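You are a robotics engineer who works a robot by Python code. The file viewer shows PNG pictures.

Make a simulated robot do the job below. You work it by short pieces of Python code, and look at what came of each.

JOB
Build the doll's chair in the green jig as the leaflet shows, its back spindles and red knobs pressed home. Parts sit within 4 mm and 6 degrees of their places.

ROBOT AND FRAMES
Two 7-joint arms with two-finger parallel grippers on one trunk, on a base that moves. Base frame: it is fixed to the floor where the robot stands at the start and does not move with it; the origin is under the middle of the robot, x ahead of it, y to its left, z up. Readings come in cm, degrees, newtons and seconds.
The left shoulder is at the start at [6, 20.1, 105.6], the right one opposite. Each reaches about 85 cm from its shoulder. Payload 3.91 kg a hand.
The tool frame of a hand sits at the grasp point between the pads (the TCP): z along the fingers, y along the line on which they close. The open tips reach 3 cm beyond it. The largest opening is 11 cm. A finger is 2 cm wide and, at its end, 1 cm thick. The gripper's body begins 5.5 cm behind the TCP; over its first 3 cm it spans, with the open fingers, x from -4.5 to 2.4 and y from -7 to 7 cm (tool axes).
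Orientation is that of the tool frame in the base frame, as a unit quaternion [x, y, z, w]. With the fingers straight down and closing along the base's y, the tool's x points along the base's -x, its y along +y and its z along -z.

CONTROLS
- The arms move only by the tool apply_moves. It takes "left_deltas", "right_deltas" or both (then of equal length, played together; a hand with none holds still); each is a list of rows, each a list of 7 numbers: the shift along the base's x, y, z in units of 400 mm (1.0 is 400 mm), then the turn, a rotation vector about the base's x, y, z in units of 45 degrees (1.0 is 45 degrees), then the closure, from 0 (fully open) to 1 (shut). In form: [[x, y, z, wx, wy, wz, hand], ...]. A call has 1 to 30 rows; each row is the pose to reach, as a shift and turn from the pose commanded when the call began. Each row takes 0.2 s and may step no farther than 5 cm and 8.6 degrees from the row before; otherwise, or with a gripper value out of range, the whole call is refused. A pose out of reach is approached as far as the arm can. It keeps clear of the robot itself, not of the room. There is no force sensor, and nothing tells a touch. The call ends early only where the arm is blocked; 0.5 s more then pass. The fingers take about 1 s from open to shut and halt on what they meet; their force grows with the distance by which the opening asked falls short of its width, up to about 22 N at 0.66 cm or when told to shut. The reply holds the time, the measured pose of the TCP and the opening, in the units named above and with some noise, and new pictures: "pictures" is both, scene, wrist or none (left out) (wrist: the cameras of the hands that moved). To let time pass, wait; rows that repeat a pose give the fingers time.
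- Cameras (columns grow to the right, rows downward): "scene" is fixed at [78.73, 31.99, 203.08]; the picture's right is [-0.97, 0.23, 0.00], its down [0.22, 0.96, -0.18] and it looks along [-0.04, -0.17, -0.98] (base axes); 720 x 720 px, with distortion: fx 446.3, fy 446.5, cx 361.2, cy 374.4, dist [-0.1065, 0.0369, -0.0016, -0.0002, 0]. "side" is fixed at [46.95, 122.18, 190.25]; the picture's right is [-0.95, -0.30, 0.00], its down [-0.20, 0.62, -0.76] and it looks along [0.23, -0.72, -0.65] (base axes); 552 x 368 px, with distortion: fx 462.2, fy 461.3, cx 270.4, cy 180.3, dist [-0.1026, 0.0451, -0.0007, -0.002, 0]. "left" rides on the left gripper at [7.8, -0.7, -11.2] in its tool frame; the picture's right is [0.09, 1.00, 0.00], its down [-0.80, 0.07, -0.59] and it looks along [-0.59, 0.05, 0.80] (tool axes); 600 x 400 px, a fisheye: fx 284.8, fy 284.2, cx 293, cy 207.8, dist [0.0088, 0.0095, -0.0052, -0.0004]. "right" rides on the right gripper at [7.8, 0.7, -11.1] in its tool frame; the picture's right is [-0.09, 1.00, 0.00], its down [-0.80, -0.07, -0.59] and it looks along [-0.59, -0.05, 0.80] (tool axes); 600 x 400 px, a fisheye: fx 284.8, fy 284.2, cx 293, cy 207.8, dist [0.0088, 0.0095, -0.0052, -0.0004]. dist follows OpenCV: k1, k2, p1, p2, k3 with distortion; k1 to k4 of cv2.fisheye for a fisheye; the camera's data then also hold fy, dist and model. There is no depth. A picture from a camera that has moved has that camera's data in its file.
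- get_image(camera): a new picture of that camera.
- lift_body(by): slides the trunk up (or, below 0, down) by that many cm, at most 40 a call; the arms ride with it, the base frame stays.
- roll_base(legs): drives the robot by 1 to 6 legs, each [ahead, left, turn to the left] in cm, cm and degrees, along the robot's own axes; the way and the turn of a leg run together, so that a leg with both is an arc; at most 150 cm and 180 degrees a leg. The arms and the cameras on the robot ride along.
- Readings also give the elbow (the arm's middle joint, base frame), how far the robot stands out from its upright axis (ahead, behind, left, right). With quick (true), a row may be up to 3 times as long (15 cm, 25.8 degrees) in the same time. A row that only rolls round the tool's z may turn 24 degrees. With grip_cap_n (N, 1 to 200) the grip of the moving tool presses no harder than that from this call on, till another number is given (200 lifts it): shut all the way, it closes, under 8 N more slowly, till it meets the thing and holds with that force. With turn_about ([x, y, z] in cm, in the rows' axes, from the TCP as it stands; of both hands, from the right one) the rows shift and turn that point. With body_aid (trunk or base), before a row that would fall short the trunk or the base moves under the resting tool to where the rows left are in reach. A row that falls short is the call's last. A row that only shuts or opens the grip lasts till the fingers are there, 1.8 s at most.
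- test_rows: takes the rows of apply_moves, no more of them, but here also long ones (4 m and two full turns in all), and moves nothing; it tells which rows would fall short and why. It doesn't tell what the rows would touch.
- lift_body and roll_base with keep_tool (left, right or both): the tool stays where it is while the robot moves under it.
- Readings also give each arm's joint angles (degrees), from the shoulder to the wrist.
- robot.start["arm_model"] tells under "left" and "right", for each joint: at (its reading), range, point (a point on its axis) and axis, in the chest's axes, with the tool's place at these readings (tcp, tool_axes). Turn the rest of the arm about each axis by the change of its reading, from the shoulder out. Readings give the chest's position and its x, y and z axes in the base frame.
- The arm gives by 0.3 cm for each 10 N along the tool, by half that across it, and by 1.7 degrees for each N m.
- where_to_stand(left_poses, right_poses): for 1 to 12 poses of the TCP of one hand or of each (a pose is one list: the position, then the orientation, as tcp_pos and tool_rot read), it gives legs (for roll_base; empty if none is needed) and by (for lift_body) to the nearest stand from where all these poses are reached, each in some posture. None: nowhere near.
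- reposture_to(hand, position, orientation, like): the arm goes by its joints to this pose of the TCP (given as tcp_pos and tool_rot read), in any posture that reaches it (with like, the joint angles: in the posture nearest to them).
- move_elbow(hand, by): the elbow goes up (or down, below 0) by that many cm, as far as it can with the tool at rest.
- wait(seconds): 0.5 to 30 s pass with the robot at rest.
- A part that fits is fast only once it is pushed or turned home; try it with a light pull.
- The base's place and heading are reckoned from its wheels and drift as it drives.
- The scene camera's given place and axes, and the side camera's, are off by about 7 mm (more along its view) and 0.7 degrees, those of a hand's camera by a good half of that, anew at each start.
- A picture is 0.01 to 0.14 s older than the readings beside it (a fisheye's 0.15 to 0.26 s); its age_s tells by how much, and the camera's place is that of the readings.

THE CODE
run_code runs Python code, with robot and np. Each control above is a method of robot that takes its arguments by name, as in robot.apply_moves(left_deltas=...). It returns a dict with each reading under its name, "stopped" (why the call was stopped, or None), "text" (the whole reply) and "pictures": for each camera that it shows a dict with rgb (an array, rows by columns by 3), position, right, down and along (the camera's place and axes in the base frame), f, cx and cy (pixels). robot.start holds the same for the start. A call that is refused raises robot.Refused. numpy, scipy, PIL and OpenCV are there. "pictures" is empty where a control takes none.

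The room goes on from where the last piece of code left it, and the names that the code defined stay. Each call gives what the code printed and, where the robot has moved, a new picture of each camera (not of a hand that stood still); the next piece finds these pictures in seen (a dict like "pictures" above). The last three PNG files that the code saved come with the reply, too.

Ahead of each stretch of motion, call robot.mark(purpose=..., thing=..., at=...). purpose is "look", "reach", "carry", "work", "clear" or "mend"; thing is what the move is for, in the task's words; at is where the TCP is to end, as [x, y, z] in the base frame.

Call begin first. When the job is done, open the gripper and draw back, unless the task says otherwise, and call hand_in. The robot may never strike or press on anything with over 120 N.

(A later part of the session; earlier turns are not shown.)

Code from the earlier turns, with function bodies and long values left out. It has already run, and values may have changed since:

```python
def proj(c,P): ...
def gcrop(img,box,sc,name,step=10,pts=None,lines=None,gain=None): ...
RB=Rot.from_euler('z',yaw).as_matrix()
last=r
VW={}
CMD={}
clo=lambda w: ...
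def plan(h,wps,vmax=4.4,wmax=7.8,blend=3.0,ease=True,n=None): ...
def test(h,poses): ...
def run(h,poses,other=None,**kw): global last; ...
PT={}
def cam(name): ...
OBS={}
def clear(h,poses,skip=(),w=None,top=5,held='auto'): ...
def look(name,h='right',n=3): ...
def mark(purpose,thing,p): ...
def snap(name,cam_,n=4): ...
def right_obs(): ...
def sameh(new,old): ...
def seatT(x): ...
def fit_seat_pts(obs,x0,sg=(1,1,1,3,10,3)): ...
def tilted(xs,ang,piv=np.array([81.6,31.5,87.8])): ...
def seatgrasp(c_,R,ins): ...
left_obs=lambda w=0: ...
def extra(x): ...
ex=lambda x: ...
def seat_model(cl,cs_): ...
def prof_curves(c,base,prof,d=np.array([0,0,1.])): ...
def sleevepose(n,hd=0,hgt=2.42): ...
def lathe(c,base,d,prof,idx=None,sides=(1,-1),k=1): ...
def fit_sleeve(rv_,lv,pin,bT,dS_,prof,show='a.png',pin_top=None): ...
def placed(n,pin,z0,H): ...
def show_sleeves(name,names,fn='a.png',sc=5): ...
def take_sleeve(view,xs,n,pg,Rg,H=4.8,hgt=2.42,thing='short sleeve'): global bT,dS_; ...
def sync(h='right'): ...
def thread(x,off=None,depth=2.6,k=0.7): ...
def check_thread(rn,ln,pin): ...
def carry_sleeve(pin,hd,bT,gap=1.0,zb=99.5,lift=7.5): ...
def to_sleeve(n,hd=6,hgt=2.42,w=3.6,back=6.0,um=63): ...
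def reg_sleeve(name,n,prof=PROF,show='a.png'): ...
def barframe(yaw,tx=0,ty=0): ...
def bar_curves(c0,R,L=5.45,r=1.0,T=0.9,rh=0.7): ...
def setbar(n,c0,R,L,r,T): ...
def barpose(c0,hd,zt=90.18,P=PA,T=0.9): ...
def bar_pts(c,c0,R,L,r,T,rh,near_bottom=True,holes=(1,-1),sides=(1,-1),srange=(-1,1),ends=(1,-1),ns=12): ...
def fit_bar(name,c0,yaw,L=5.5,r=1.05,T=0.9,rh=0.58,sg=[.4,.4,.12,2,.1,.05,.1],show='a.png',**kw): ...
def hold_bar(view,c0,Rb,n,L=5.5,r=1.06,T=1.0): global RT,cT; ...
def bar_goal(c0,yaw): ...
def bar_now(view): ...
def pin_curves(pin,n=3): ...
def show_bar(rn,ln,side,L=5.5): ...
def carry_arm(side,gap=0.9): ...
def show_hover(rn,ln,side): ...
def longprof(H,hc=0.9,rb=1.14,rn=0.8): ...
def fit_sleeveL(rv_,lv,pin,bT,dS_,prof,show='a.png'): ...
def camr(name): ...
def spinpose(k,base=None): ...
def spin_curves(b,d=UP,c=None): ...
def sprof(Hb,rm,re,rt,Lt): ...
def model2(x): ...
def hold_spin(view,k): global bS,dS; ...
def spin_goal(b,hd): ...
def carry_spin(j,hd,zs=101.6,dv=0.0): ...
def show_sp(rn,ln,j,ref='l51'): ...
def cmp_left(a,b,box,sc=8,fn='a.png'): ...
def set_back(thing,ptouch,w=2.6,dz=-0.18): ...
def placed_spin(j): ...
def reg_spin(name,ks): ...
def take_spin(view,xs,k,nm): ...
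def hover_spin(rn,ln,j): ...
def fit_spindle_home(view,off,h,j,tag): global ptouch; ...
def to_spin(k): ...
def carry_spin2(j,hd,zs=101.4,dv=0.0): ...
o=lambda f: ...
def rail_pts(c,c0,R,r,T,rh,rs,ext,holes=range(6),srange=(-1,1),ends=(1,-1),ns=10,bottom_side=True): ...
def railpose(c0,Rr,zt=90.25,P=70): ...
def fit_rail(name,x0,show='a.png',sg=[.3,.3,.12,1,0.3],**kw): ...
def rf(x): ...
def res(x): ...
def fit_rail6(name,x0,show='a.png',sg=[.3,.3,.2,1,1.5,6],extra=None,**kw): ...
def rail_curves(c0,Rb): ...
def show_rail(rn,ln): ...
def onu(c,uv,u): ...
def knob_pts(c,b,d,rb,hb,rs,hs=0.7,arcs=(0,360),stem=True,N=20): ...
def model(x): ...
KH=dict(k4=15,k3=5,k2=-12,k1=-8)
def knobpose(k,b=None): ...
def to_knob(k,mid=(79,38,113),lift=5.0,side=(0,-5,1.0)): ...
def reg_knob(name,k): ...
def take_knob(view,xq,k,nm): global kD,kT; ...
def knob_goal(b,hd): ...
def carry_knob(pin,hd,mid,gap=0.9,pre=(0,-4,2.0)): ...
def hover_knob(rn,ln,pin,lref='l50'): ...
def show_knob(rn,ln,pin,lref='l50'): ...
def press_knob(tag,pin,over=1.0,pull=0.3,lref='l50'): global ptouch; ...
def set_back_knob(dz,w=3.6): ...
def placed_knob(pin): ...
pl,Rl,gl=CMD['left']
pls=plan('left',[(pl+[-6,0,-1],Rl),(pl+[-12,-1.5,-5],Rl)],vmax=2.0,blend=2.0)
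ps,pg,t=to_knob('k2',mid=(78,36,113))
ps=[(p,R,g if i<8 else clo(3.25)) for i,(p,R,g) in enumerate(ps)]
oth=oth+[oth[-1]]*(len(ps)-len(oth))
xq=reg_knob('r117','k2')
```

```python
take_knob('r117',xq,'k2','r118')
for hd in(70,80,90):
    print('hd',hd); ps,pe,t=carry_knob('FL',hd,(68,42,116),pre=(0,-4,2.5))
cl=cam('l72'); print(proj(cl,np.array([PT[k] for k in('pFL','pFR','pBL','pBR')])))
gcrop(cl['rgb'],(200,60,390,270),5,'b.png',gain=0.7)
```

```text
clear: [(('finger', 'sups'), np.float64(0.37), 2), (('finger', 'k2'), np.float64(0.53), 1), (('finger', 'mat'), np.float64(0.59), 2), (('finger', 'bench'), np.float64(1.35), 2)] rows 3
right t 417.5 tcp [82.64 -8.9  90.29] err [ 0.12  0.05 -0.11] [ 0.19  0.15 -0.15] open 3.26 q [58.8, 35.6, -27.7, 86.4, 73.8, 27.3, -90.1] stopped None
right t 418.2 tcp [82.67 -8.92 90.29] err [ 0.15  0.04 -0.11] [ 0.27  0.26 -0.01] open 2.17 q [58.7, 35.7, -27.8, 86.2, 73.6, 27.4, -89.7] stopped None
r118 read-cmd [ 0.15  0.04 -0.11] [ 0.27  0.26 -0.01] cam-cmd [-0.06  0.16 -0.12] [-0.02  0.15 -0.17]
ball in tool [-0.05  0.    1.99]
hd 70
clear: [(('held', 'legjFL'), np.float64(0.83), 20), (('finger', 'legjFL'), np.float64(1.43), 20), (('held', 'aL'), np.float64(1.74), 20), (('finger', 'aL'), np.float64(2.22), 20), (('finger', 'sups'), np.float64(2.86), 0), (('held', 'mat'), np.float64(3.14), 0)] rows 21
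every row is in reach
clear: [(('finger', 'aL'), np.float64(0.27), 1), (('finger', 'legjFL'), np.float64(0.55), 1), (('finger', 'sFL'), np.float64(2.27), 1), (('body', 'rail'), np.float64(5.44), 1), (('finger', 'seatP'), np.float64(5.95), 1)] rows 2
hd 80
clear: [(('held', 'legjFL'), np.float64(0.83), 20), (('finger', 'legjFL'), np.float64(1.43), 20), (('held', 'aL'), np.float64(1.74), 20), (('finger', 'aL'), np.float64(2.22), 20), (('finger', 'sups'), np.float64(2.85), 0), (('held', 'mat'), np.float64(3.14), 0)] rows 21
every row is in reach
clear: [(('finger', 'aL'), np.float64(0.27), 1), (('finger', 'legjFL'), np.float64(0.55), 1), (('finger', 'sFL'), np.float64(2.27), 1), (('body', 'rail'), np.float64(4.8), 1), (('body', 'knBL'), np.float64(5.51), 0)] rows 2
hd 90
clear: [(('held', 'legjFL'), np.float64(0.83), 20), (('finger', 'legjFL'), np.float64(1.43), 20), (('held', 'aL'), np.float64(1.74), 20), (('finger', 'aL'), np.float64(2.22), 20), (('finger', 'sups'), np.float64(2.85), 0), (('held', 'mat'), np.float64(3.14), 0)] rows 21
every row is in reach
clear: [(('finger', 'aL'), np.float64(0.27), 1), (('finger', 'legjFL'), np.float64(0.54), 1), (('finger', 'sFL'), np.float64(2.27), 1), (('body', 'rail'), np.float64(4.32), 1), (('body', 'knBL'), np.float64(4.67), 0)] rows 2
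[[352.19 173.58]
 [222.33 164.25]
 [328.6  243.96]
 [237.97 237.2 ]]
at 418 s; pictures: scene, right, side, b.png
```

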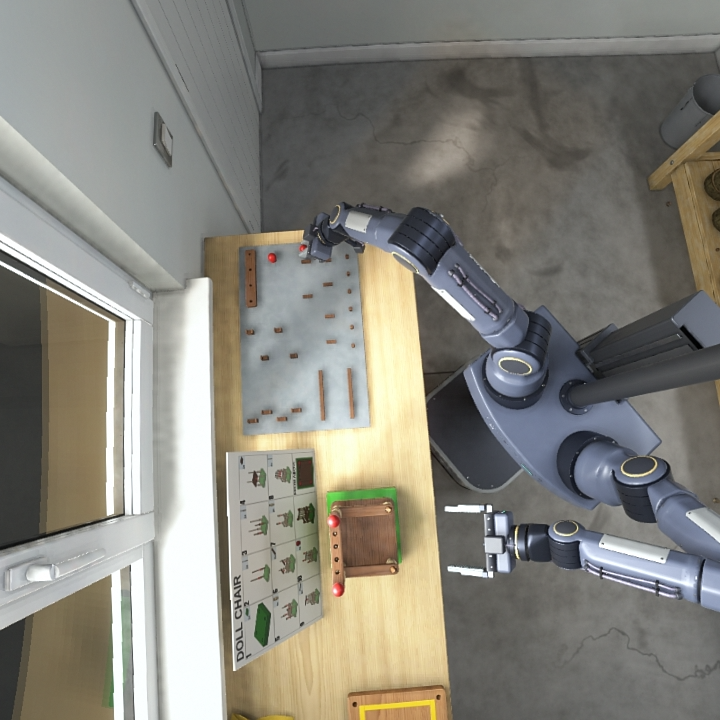

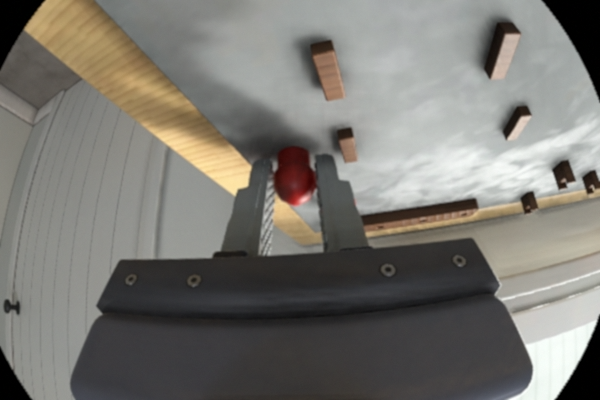

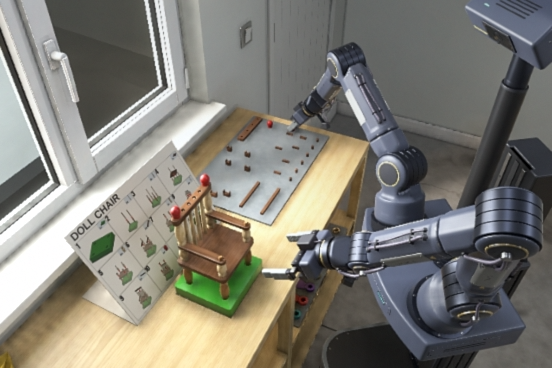

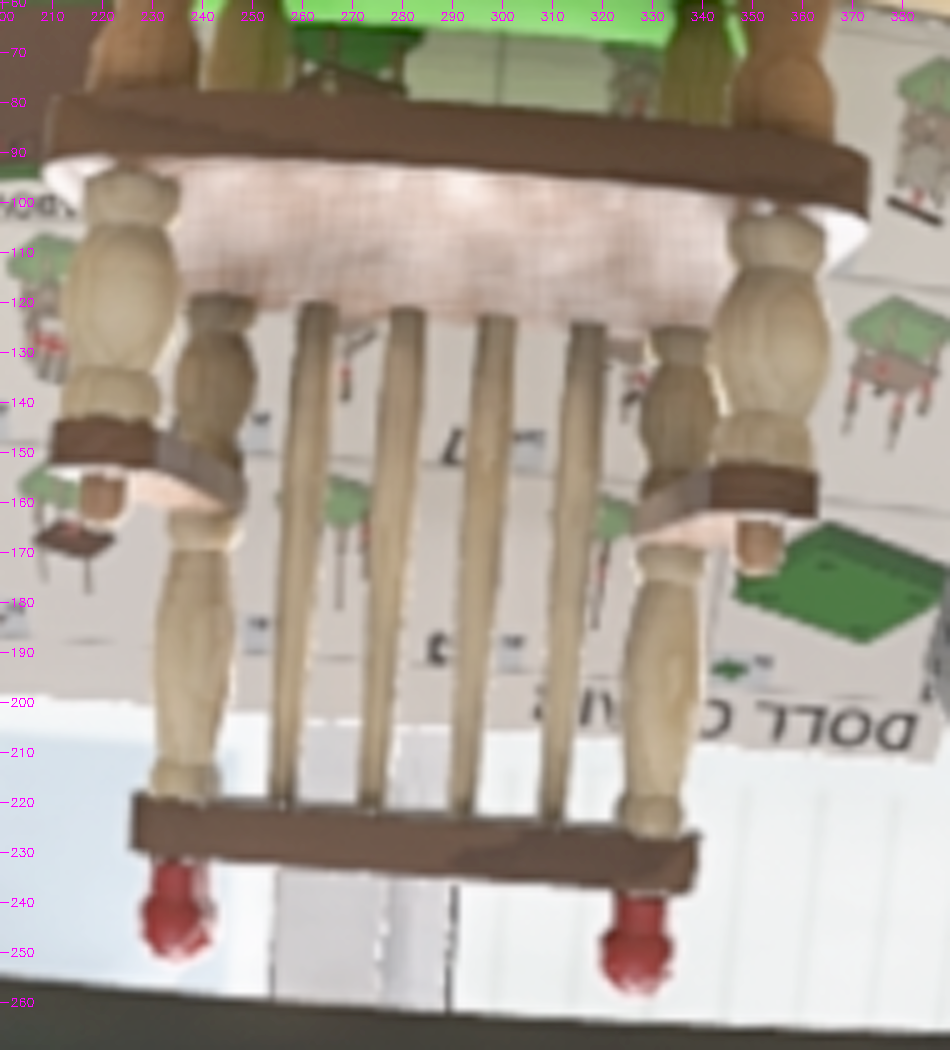

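```python
ps,pe,t=carry_knob('FL',80,(68,42,116),pre=(0,-4,2.5))
mark('carry','red knob',pe); run('right',ps); hover_knob('r119','l73','FL',lref='l72')
```

```text
clear: [(('held', 'legjFL'), np.float64(0.83), 20), (('finger', 'legjFL'), np.float64(1.43), 20), (('held', 'aL'), np.float64(1.74), 20), (('finger', 'aL'), np.float64(2.22), 20), (('finger', 'sups'), np.float64(2.85), 0), (('held', 'mat'), np.float64(3.14), 0)] rows 21
every row is in reach
clear: [(('finger', 'aL'), np.float64(0.27), 1), (('finger', 'legjFL'), np.float64(0.55), 1), (('finger', 'sFL'), np.float64(2.27), 1), (('body', 'rail'), np.float64(4.8), 1), (('body', 'knBL'), np.float64(5.51), 0)] rows 2
right t 423.7 tcp [ 66.76  69.74 110.58] err [0.24 0.13 0.01] [0.16 0.07 0.09] open 2.17 q [-6.7, 34.0, 19.6, 87.6, -23.7, 38.1, -11.9] stopped None
r119 read-cmd [0.23 0.12 0.02] [0.16 0.07 0.09] cam-cmd [0.2  0.33 0.01] [ 0.29  0.09 -0.03]
base - pin [0.21 0.24 0.92] tilt [ 0.08 -0.23]
right pin/base/ball [[294.4, 135.3], [292.7, 151.9], [294.4, 181.7]] left [[352.2, 173.6], [353.4, 183.4], [351.7, 202.5]]
at 424 s; pictures: scene, right, side, a.png
```

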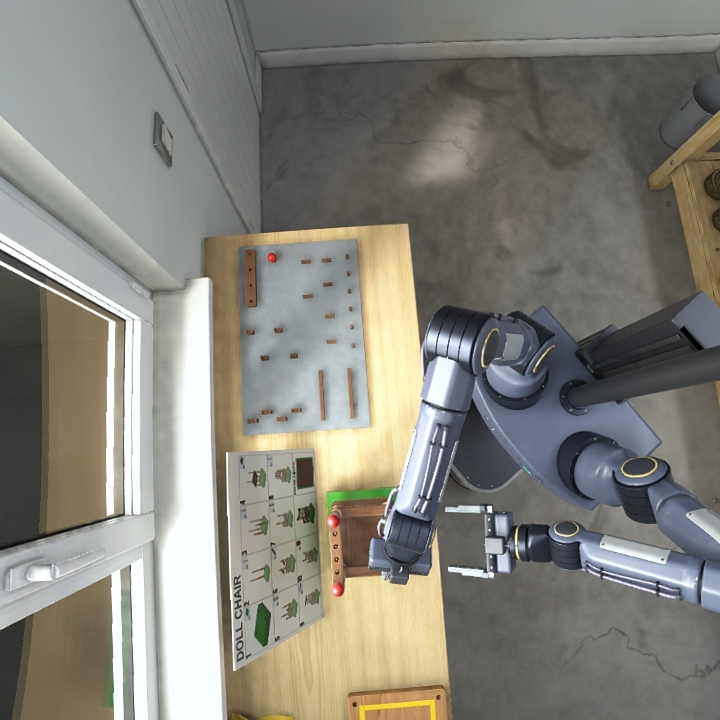

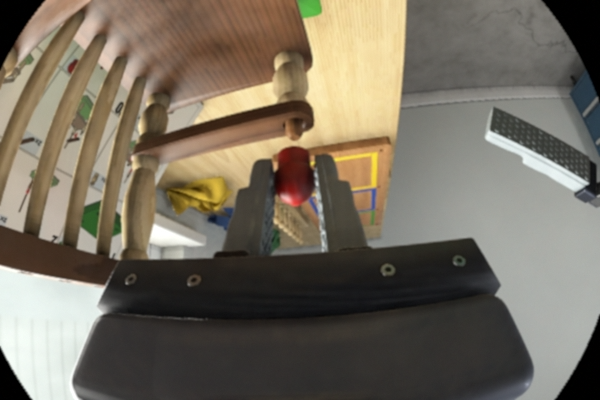

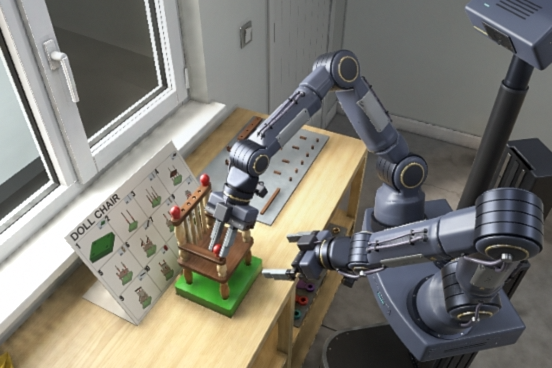

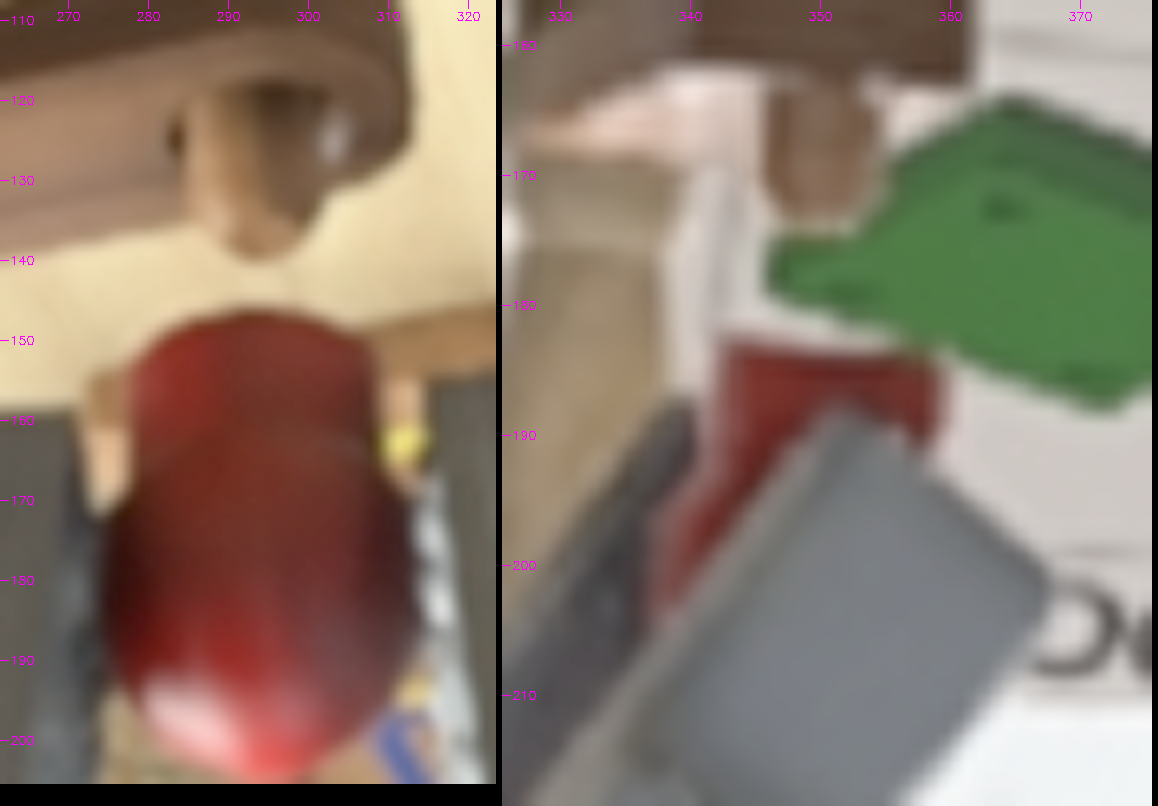

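```python
p,R,_=CMD['right']; d=np.array([-0.06,-0.17,0])
ps=[(p+d*k+[0,0,-dz],R,1.0) for k,dz in((1,0.3),(1,0.62),(1,1.0),(1,1.4),(1,1.8))]
mark('carry','red knob',ps[-1][0]); run('right',ps); look('r120'); snap('l74','left',6); show_knob('r120','l74','FL',lref='l72')
```

```text
right t 425.5 tcp [ 66.54  69.48 109.04] err [0.08 0.04 0.27] [0.16 0.07 0.09] open 2.17 q [-6.4, 34.6, 18.9, 89.8, -24.2, 35.2, -11.6] stopped None
r120 read-cmd [0.1  0.06 0.27] [0.16 0.07 0.09] cam-cmd [-0.03  0.14  0.22] [0.23 0.09 0.07]
at 426 s; pictures: scene, right, side, a.png
```

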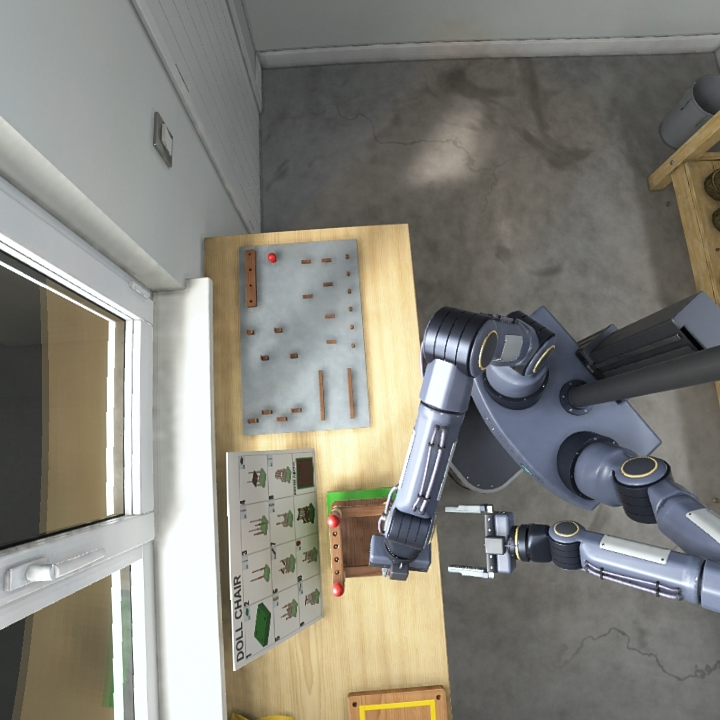

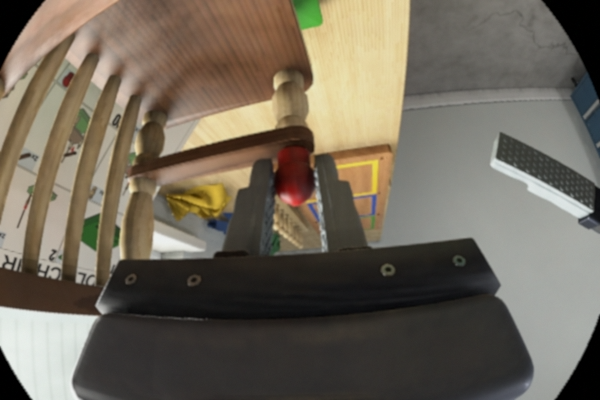

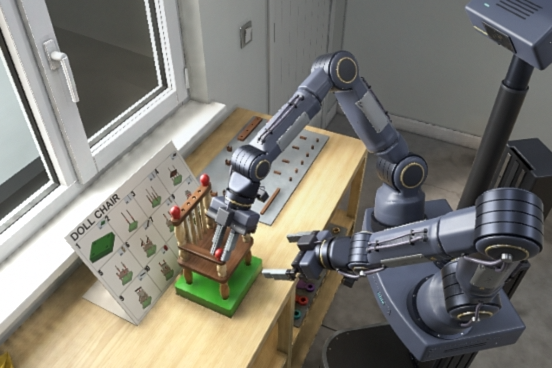

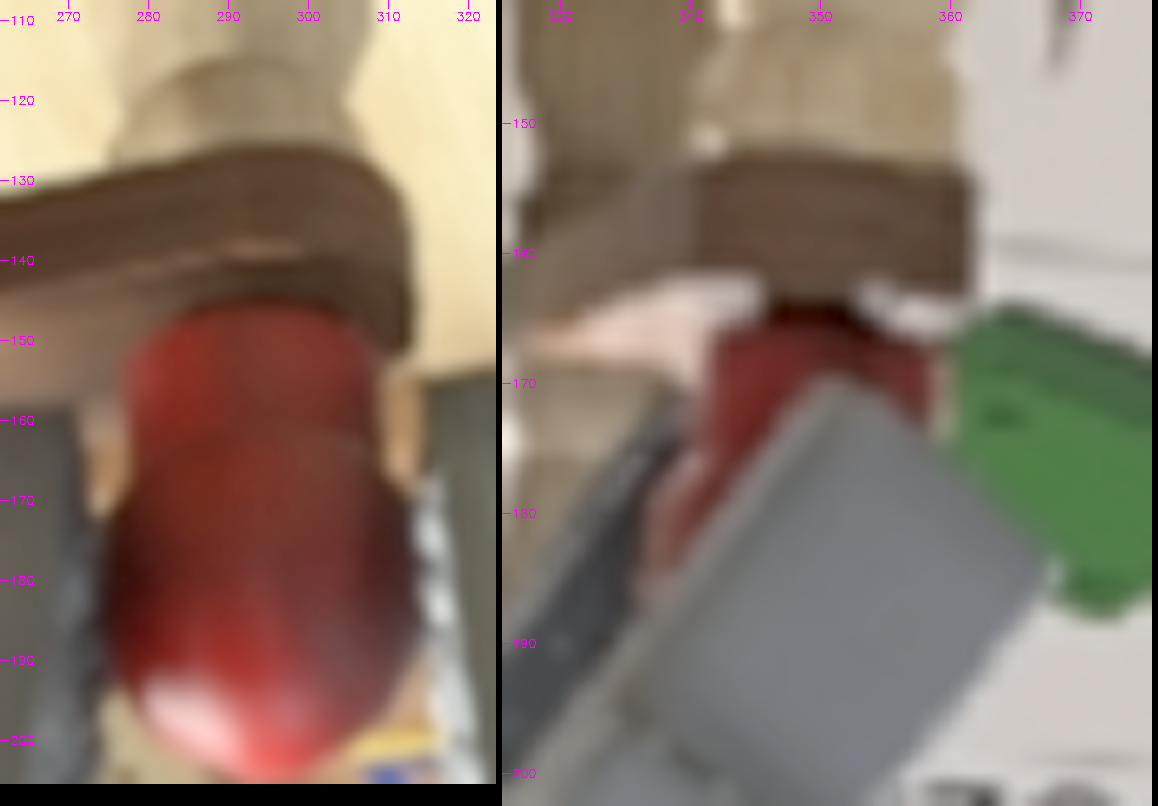

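```python
press_knob('121','FL',over=1.0,pull=0.12,lref='l72')
```

```text
right t 427.1 tcp [ 66.53  69.49 108.68] err [0.07 0.05 0.91] [ 1.01 -0.22 -0.08] open 2.16 q [-6.2, 34.9, 18.8, 90.3, -24.4, 33.5, -11.6] stopped None
r121a read-cmd [0.08 0.06 0.9 ] [ 1.01 -0.22 -0.08] cam-cmd [-0.02  0.27  0.88] [ 1.12 -0.16  0.05]
right t 428.4 tcp [ 66.53  69.48 108.97] err [0.07 0.04 0.08] [0.01 0.07 0.09] open 2.18 q [-6.6, 34.5, 18.7, 89.9, -24.3, 35.3, -11.4] stopped None
r121b read-cmd [0.07 0.05 0.11] [0.06 0.12 0.2 ] cam-cmd [-0.12  0.23  0.08] [0.28 0.09 0.05]
at 429 s; pictures: scene, side, a.png
```

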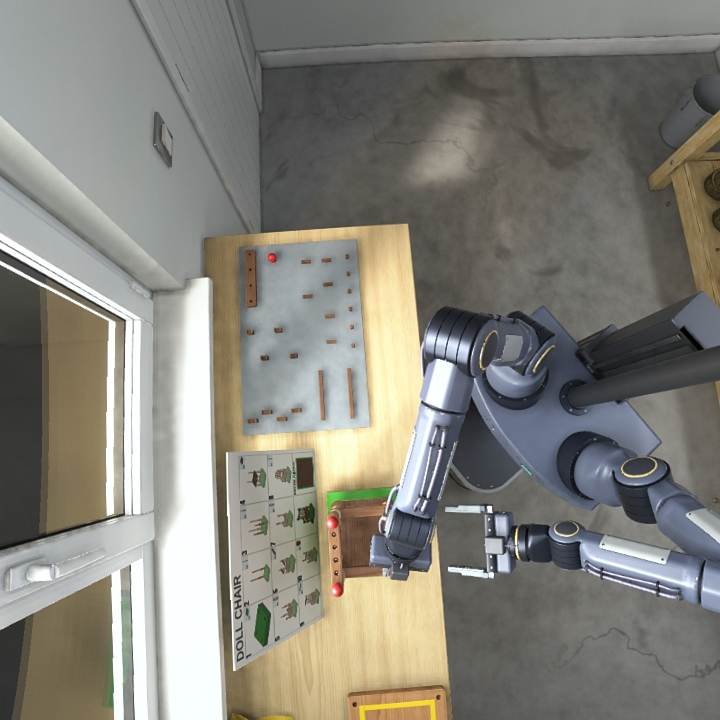

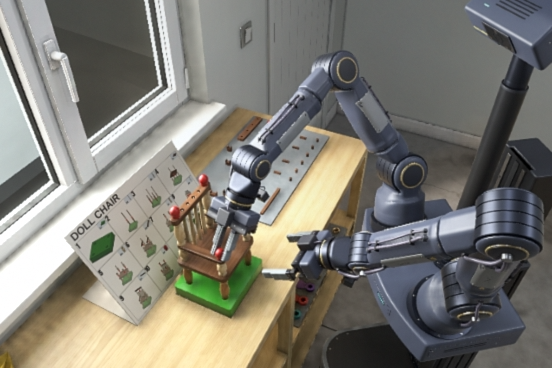

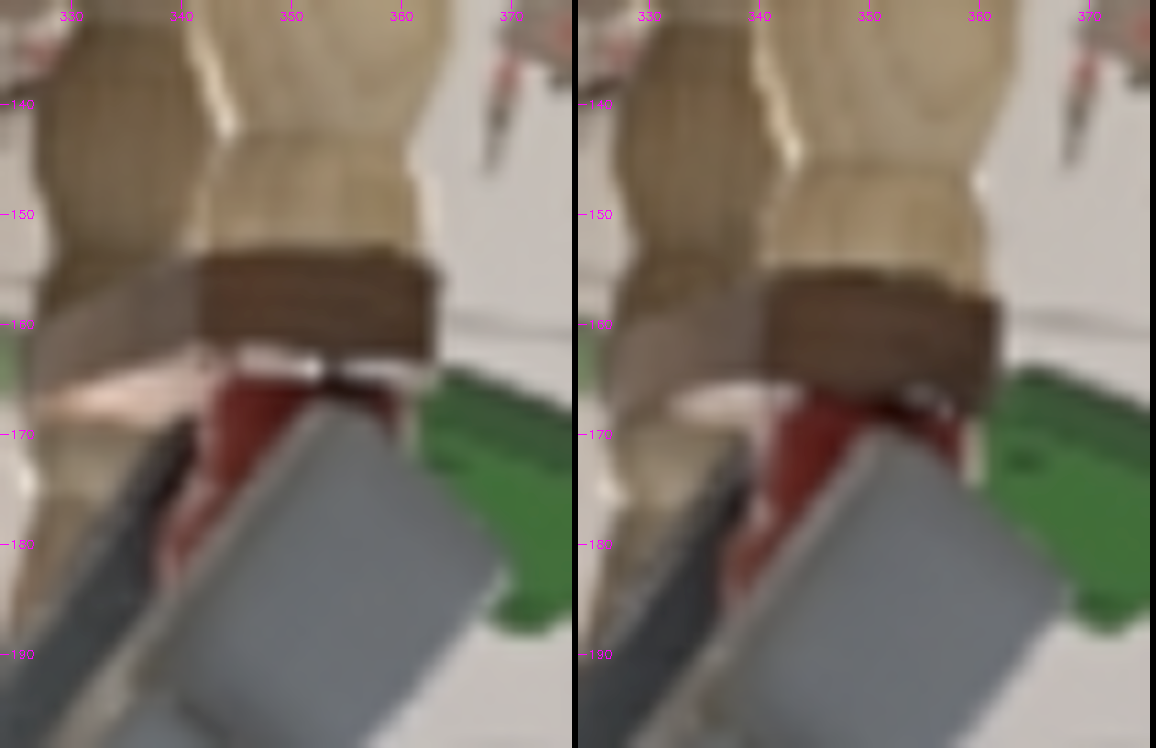

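```python
cmp_left('l121a','l121b',(320,0,385,110),7,'b.png')
set_back_knob(0.35); placed_knob('FL')
ps,pg,t=to_knob('k1',mid=(70,38,114))
```

```text
right t 429.7 tcp [ 66.4   69.44 108.69] err [-0.06  0.    0.15] [0.01 0.07 0.09] open 2.18 q [-6.6, 34.8, 18.6, 90.0, -24.4, 34.9, -11.3] stopped None
right t 430.4 tcp [ 66.37  69.42 108.74] err [-0.09 -0.01  0.2 ] [0.06 0.17 0.05] open 3.58 q [-6.6, 34.7, 18.6, 90.0, -24.4, 34.9, -11.3] stopped None
clear: [(('finger', 'mat'), np.float64(0.59), 22), (('finger', 'knFL'), np.float64(0.64), 0), (('finger', 'k1'), np.float64(0.67), 22), (('finger', 'aL'), np.float64(1.23), 0), (('finger', 'bench'), np.float64(1.35), 22), (('finger', 'legjFL'), np.float64(1.37), 0), (('finger', 'holder'), np.float64(2.87), 22), (('finger', 'sFL'), np.float64(3.32), 0)] rows 23
every row is in reach
at 430 s; pictures: scene, right, side, b.png
```

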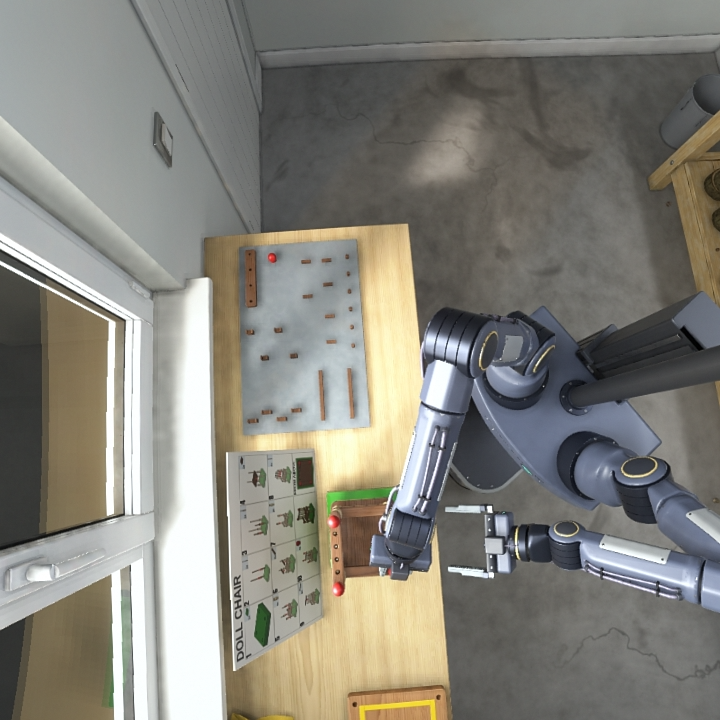

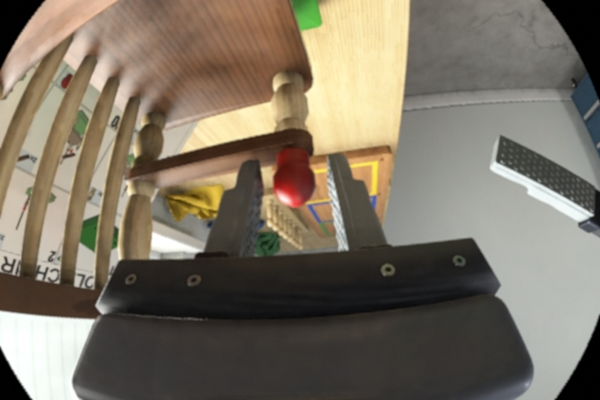

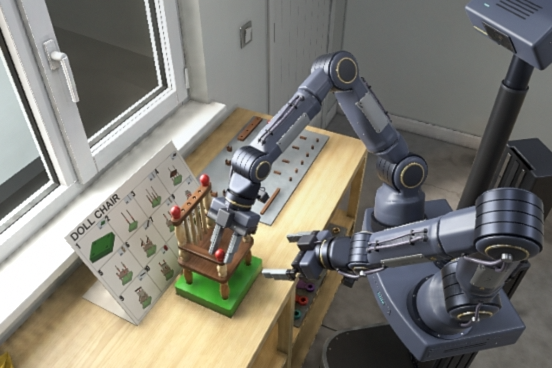

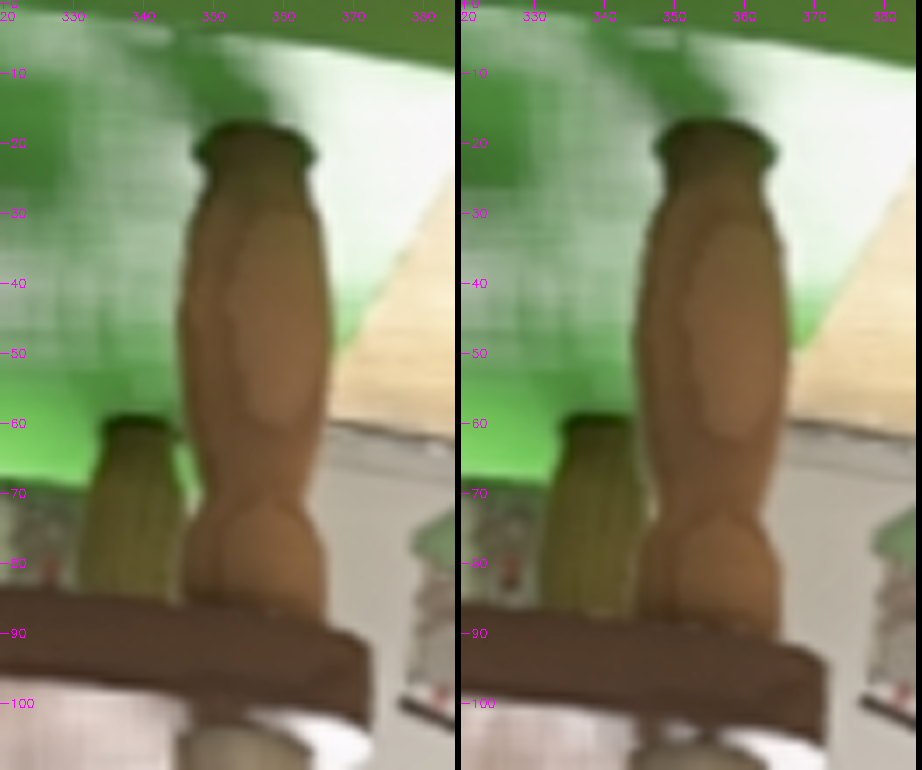

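```python
mark('reach','red knob',pg); run('right',ps)
look('r122'); snap('l75','left',6)
xq=reg_knob('r122','k1'); print(xq)
gcrop(VW['l75']['rgb'],(200,0,390,270),4,'b.png',gain=0.7)
```

```text
right t 435.9 tcp [89.81 -6.79 94.76] err [ 0.05 -0.02  0.4 ] [ 0.01 -0.23  0.41] open 3.58 q [53.1, 37.2, -28.9, 73.4, 54.4, 32.0, -67.6] stopped None
r122 read-cmd [ 0.05 -0.03  0.37] [ 0.12 -0.23  0.44] cam-cmd [ 0.07 -0.02  0.43] [ 0.12 -0.26  0.48]
fit [92.45 -7.26 87.08] sd [0.09 0.02 0.07] [(31, 0.29)]
[92.45 -7.26 87.08]
at 436 s; pictures: scene, right, side, a.png, b.png
```

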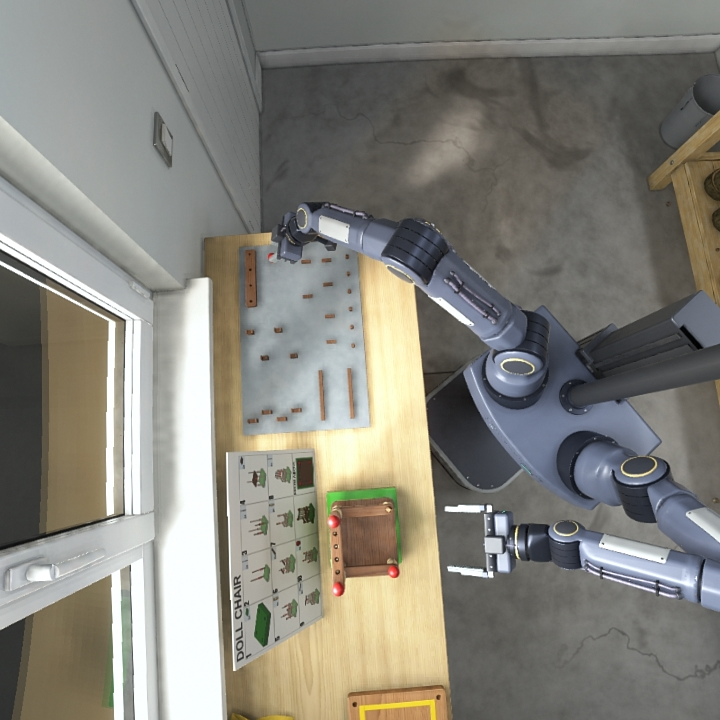

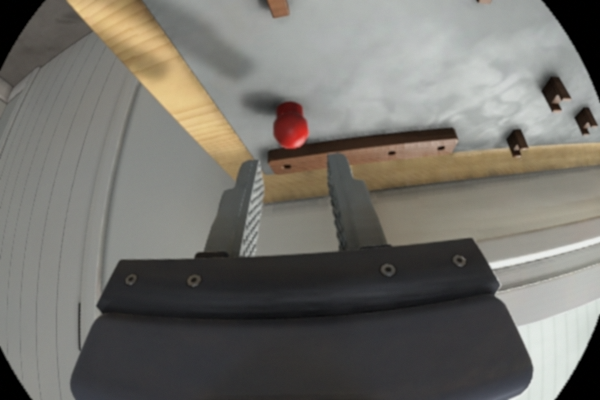

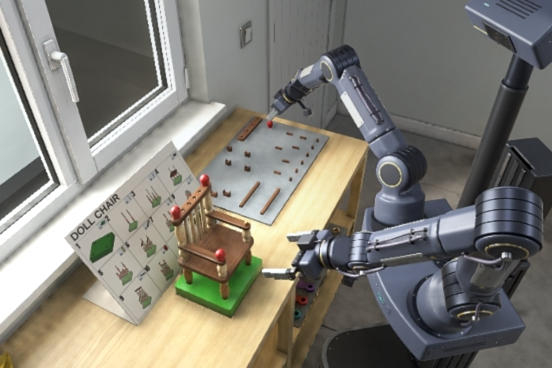

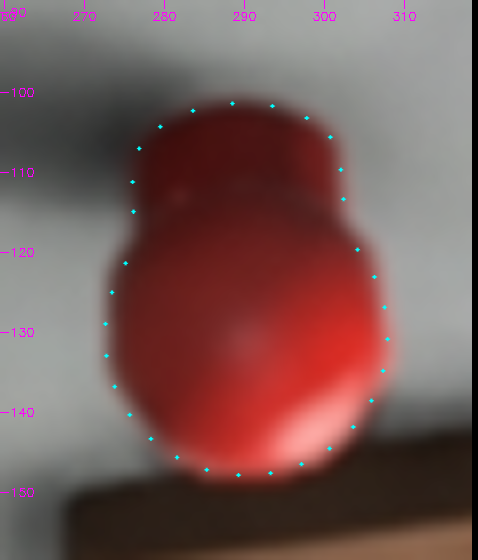

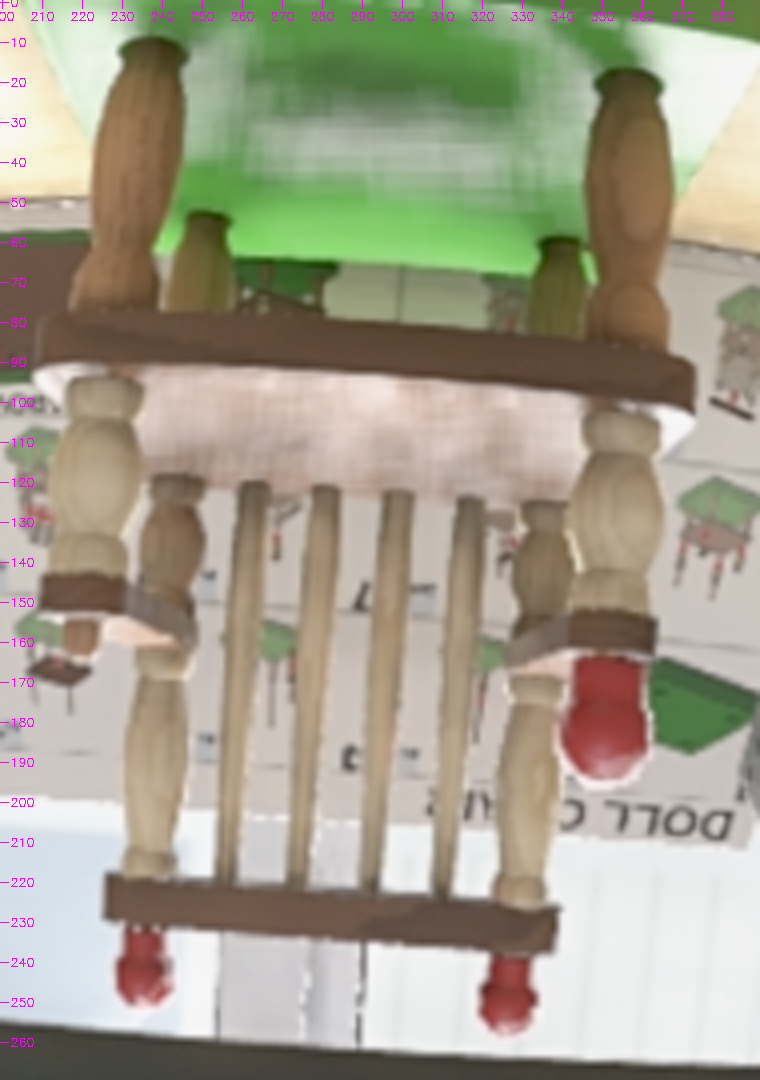

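```python
take_knob('r122',xq,'k1','r123')
for hd in(70,80):
    print('hd',hd); ps,pe,t=carry_knob('FR',hd,(69,36,113),pre=(0,-4,2.5))
```

```text
clear: [(('finger', 'k1'), np.float64(0.55), 3), (('finger', 'mat'), np.float64(0.64), 3), (('finger', 'bench'), np.float64(1.4), 3), (('finger', 'holder'), np.float64(2.65), 3)] rows 4
right t 437.6 tcp [91.35 -7.27 90.2 ] err [-0.08 -0.15 -0.25] [-0.12  0.1  -0.35] open 3.58 q [55.3, 43.9, -26.5, 68.9, 56.5, 29.4, -68.1] stopped None
right t 438.4 tcp [91.37 -7.08 90.22] err [-0.06  0.05 -0.23] [-0.01  0.24 -0.31] open 2.18 q [55.2, 43.8, -26.6, 69.0, 56.4, 29.4, -68.0] stopped None
r123 read-cmd [-0.06  0.05 -0.23] [-0.01  0.24 -0.31] cam-cmd [-0.12  0.11 -0.17] [-0.07  0.15 -0.36]
ball in tool [-0.2   0.    1.99]
hd 70
clear: [(('held', 'legjFR'), np.float64(0.83), 18), (('finger', 'legjFR'), np.float64(1.37), 18), (('held', 'aR'), np.float64(1.75), 18), (('finger', 'aR'), np.float64(2.14), 18), (('held', 'mat'), np.float64(3.09), 0), (('finger', 'mat'), np.float64(3.48), 0)] rows 19
every row is in reach
clear: [(('finger', 'aR'), np.float64(0.19), 1), (('finger', 'legjFR'), np.float64(0.54), 1), (('finger', 'sFR'), np.float64(2.19), 1), (('finger', 'seatP'), np.float64(5.87), 1), (('body', 'rail'), np.float64(6.02), 1)] rows 2
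hd 80
clear: [(('held', 'legjFR'), np.float64(0.83), 18), (('finger', 'legjFR'), np.float64(1.37), 18), (('held', 'aR'), np.float64(1.75), 18), (('finger', 'aR'), np.float64(2.14), 18), (('held', 'mat'), np.float64(3.09), 0), (('finger', 'mat'), np.float64(3.48), 0)] rows 19
every row is in reach
clear: [(('finger', 'aR'), np.float64(0.19), 1), (('finger', 'legjFR'), np.float64(0.55), 1), (('finger', 'sFR'), np.float64(2.19), 1), (('body', 'rail'), np.float64(5.11), 1), (('body', 'knBR'), np.float64(5.59), 0)] rows 2
at 438 s; pictures: scene, right, side
```

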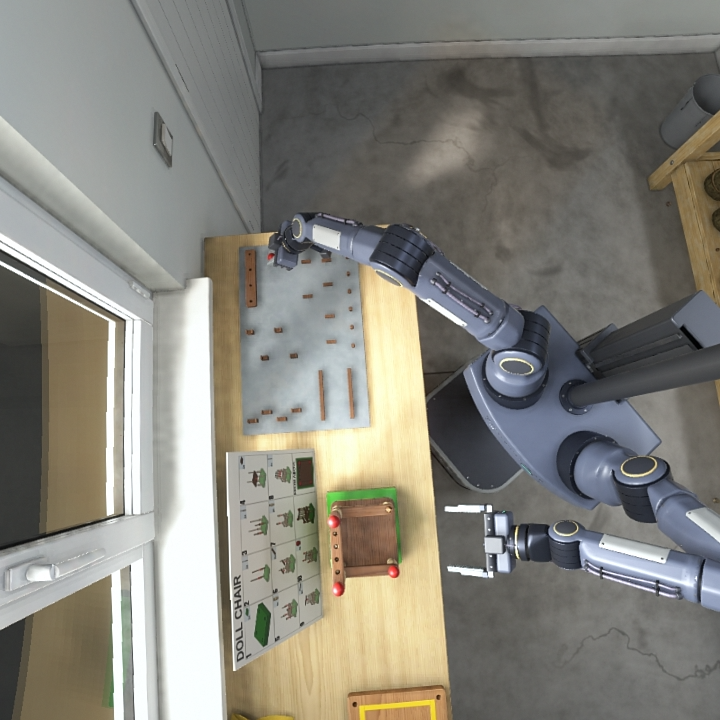

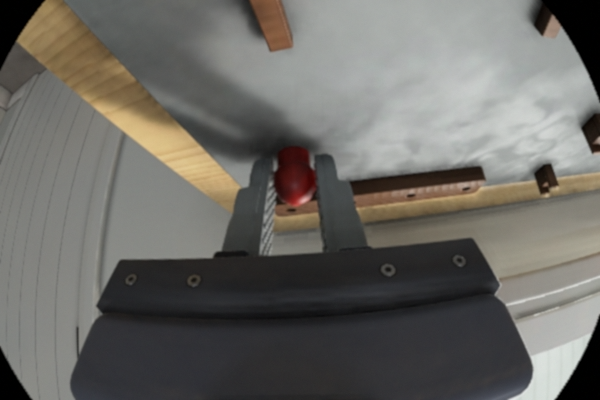

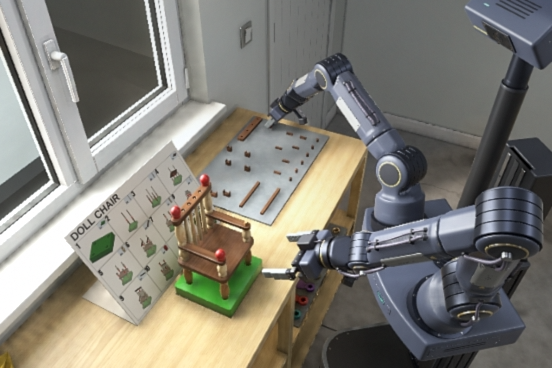

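```python
ps,pe,t=carry_knob('FR',80,(69,36,113),pre=(0,-4,2.5))
mark('carry','red knob',pe); run('right',ps); hover_knob('r124','l76','FR',lref='l72')
```

```text
clear: [(('held', 'legjFR'), np.float64(0.83), 18), (('finger', 'legjFR'), np.float64(1.37), 18), (('held', 'aR'), np.float64(1.75), 18), (('finger', 'aR'), np.float64(2.14), 18), (('held', 'mat'), np.float64(3.09), 0), (('finger', 'mat'), np.float64(3.48), 0)] rows 19
every row is in reach
clear: [(('finger', 'aR'), np.float64(0.19), 1), (('finger', 'legjFR'), np.float64(0.55), 1), (('finger', 'sFR'), np.float64(2.19), 1), (('body', 'rail'), np.float64(5.11), 1), (('body', 'knBR'), np.float64(5.59), 0)] rows 2
right t 443.6 tcp [ 66.71  57.03 110.71] err [ 0.08 -0.16  0.22] [-0.1  -0.1  -0.25] open 2.18 q [0.3, 15.8, 12.0, 106.2, -5.4, 34.3, -34.2] stopped None
r124 read-cmd [ 0.07 -0.21  0.24] [-0.1  -0.1  -0.25] cam-cmd [ 0.07 -0.11  0.18] [ 0.16 -0.19 -0.18]
base - pin [ 0.08 -0.16  1.11] tilt [-0.14 -0.03]
right pin/base/ball [[294.2, 139.0], [293.0, 154.3], [294.7, 184.1]] left [[222.3, 164.3], [220.1, 175.8], [218.9, 195.0]]
at 444 s; pictures: scene, right, side, a.png
```

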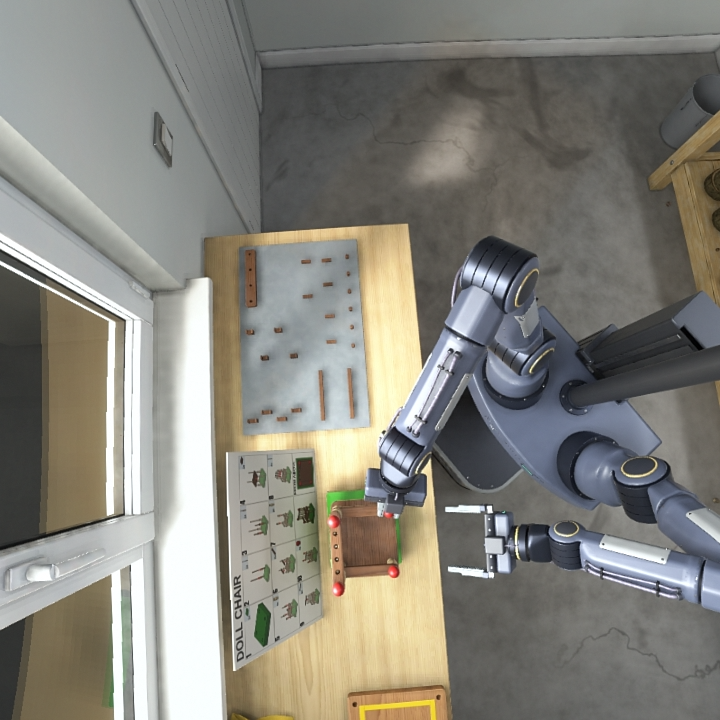

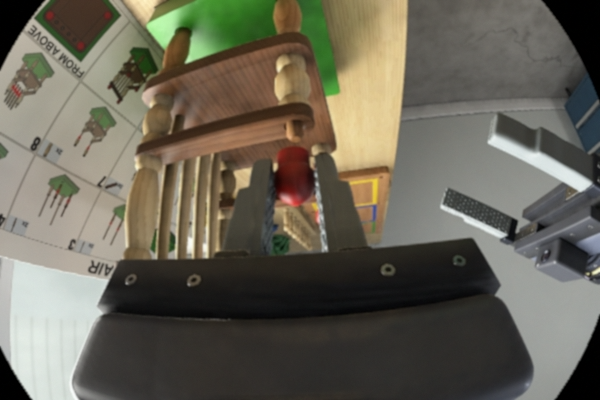

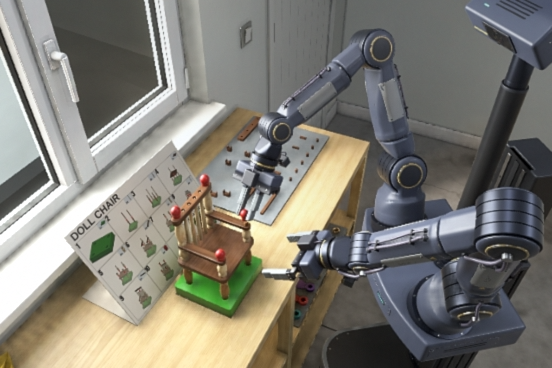

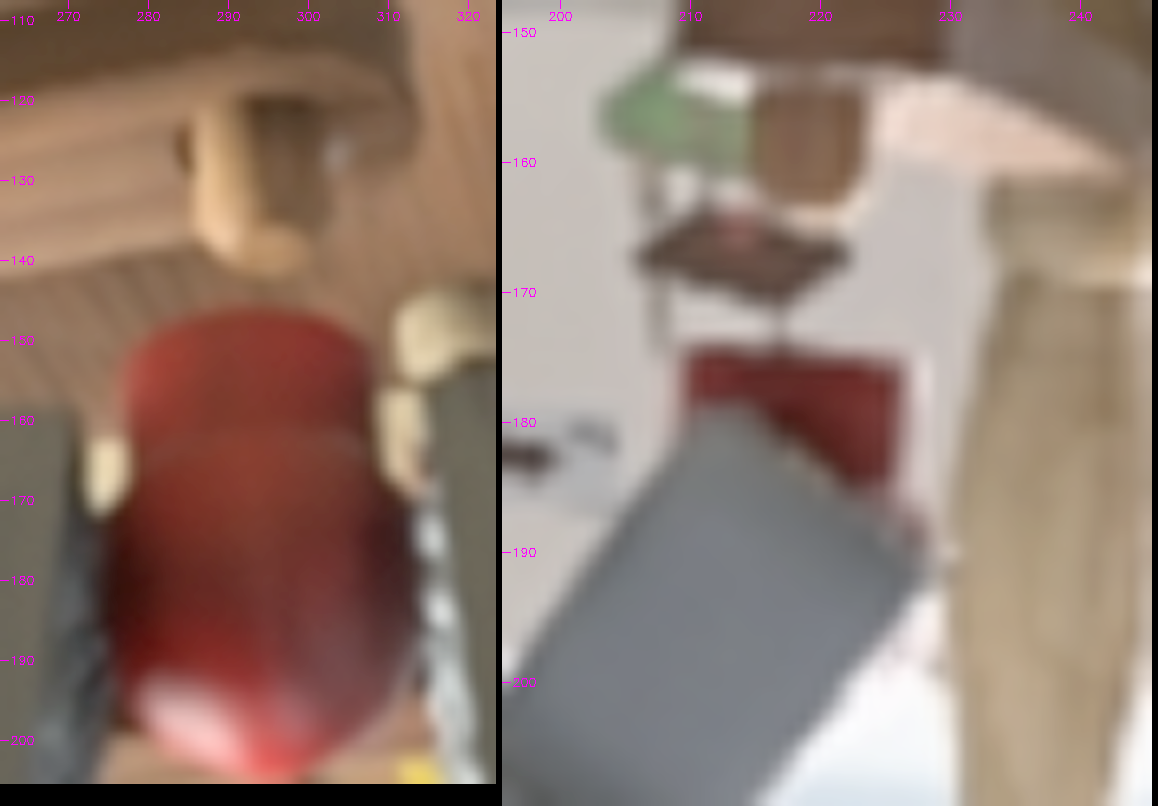

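```python
p,R,_=CMD['right']; d=np.array([-0.06,-0.05,0])
ps=[(p+d*k+[0,0,-dz],R,1.0) for k,dz in((1,0.3),(1,0.65),(1,1.0),(1,1.4),(1,1.8))]
mark('carry','red knob',ps[-1][0]); run('right',ps); look('r125'); snap('l77','left',6); show_knob('r125','l77','FR',lref='l72')
```

```text
right t 445.6 tcp [ 66.66  57.1  108.93] err [ 0.09 -0.04  0.24] [ 0.   -0.04 -0.16] open 2.18 q [1.1, 17.3, 11.8, 108.0, -5.3, 31.0, -35.1] stopped None
r125 read-cmd [ 0.09 -0.08  0.24] [ 0.34 -0.02 -0.23] cam-cmd [0.05 0.01 0.05] [ 0.33 -0.22 -0.16]
at 446 s; pictures: scene, right, side, a.png
```

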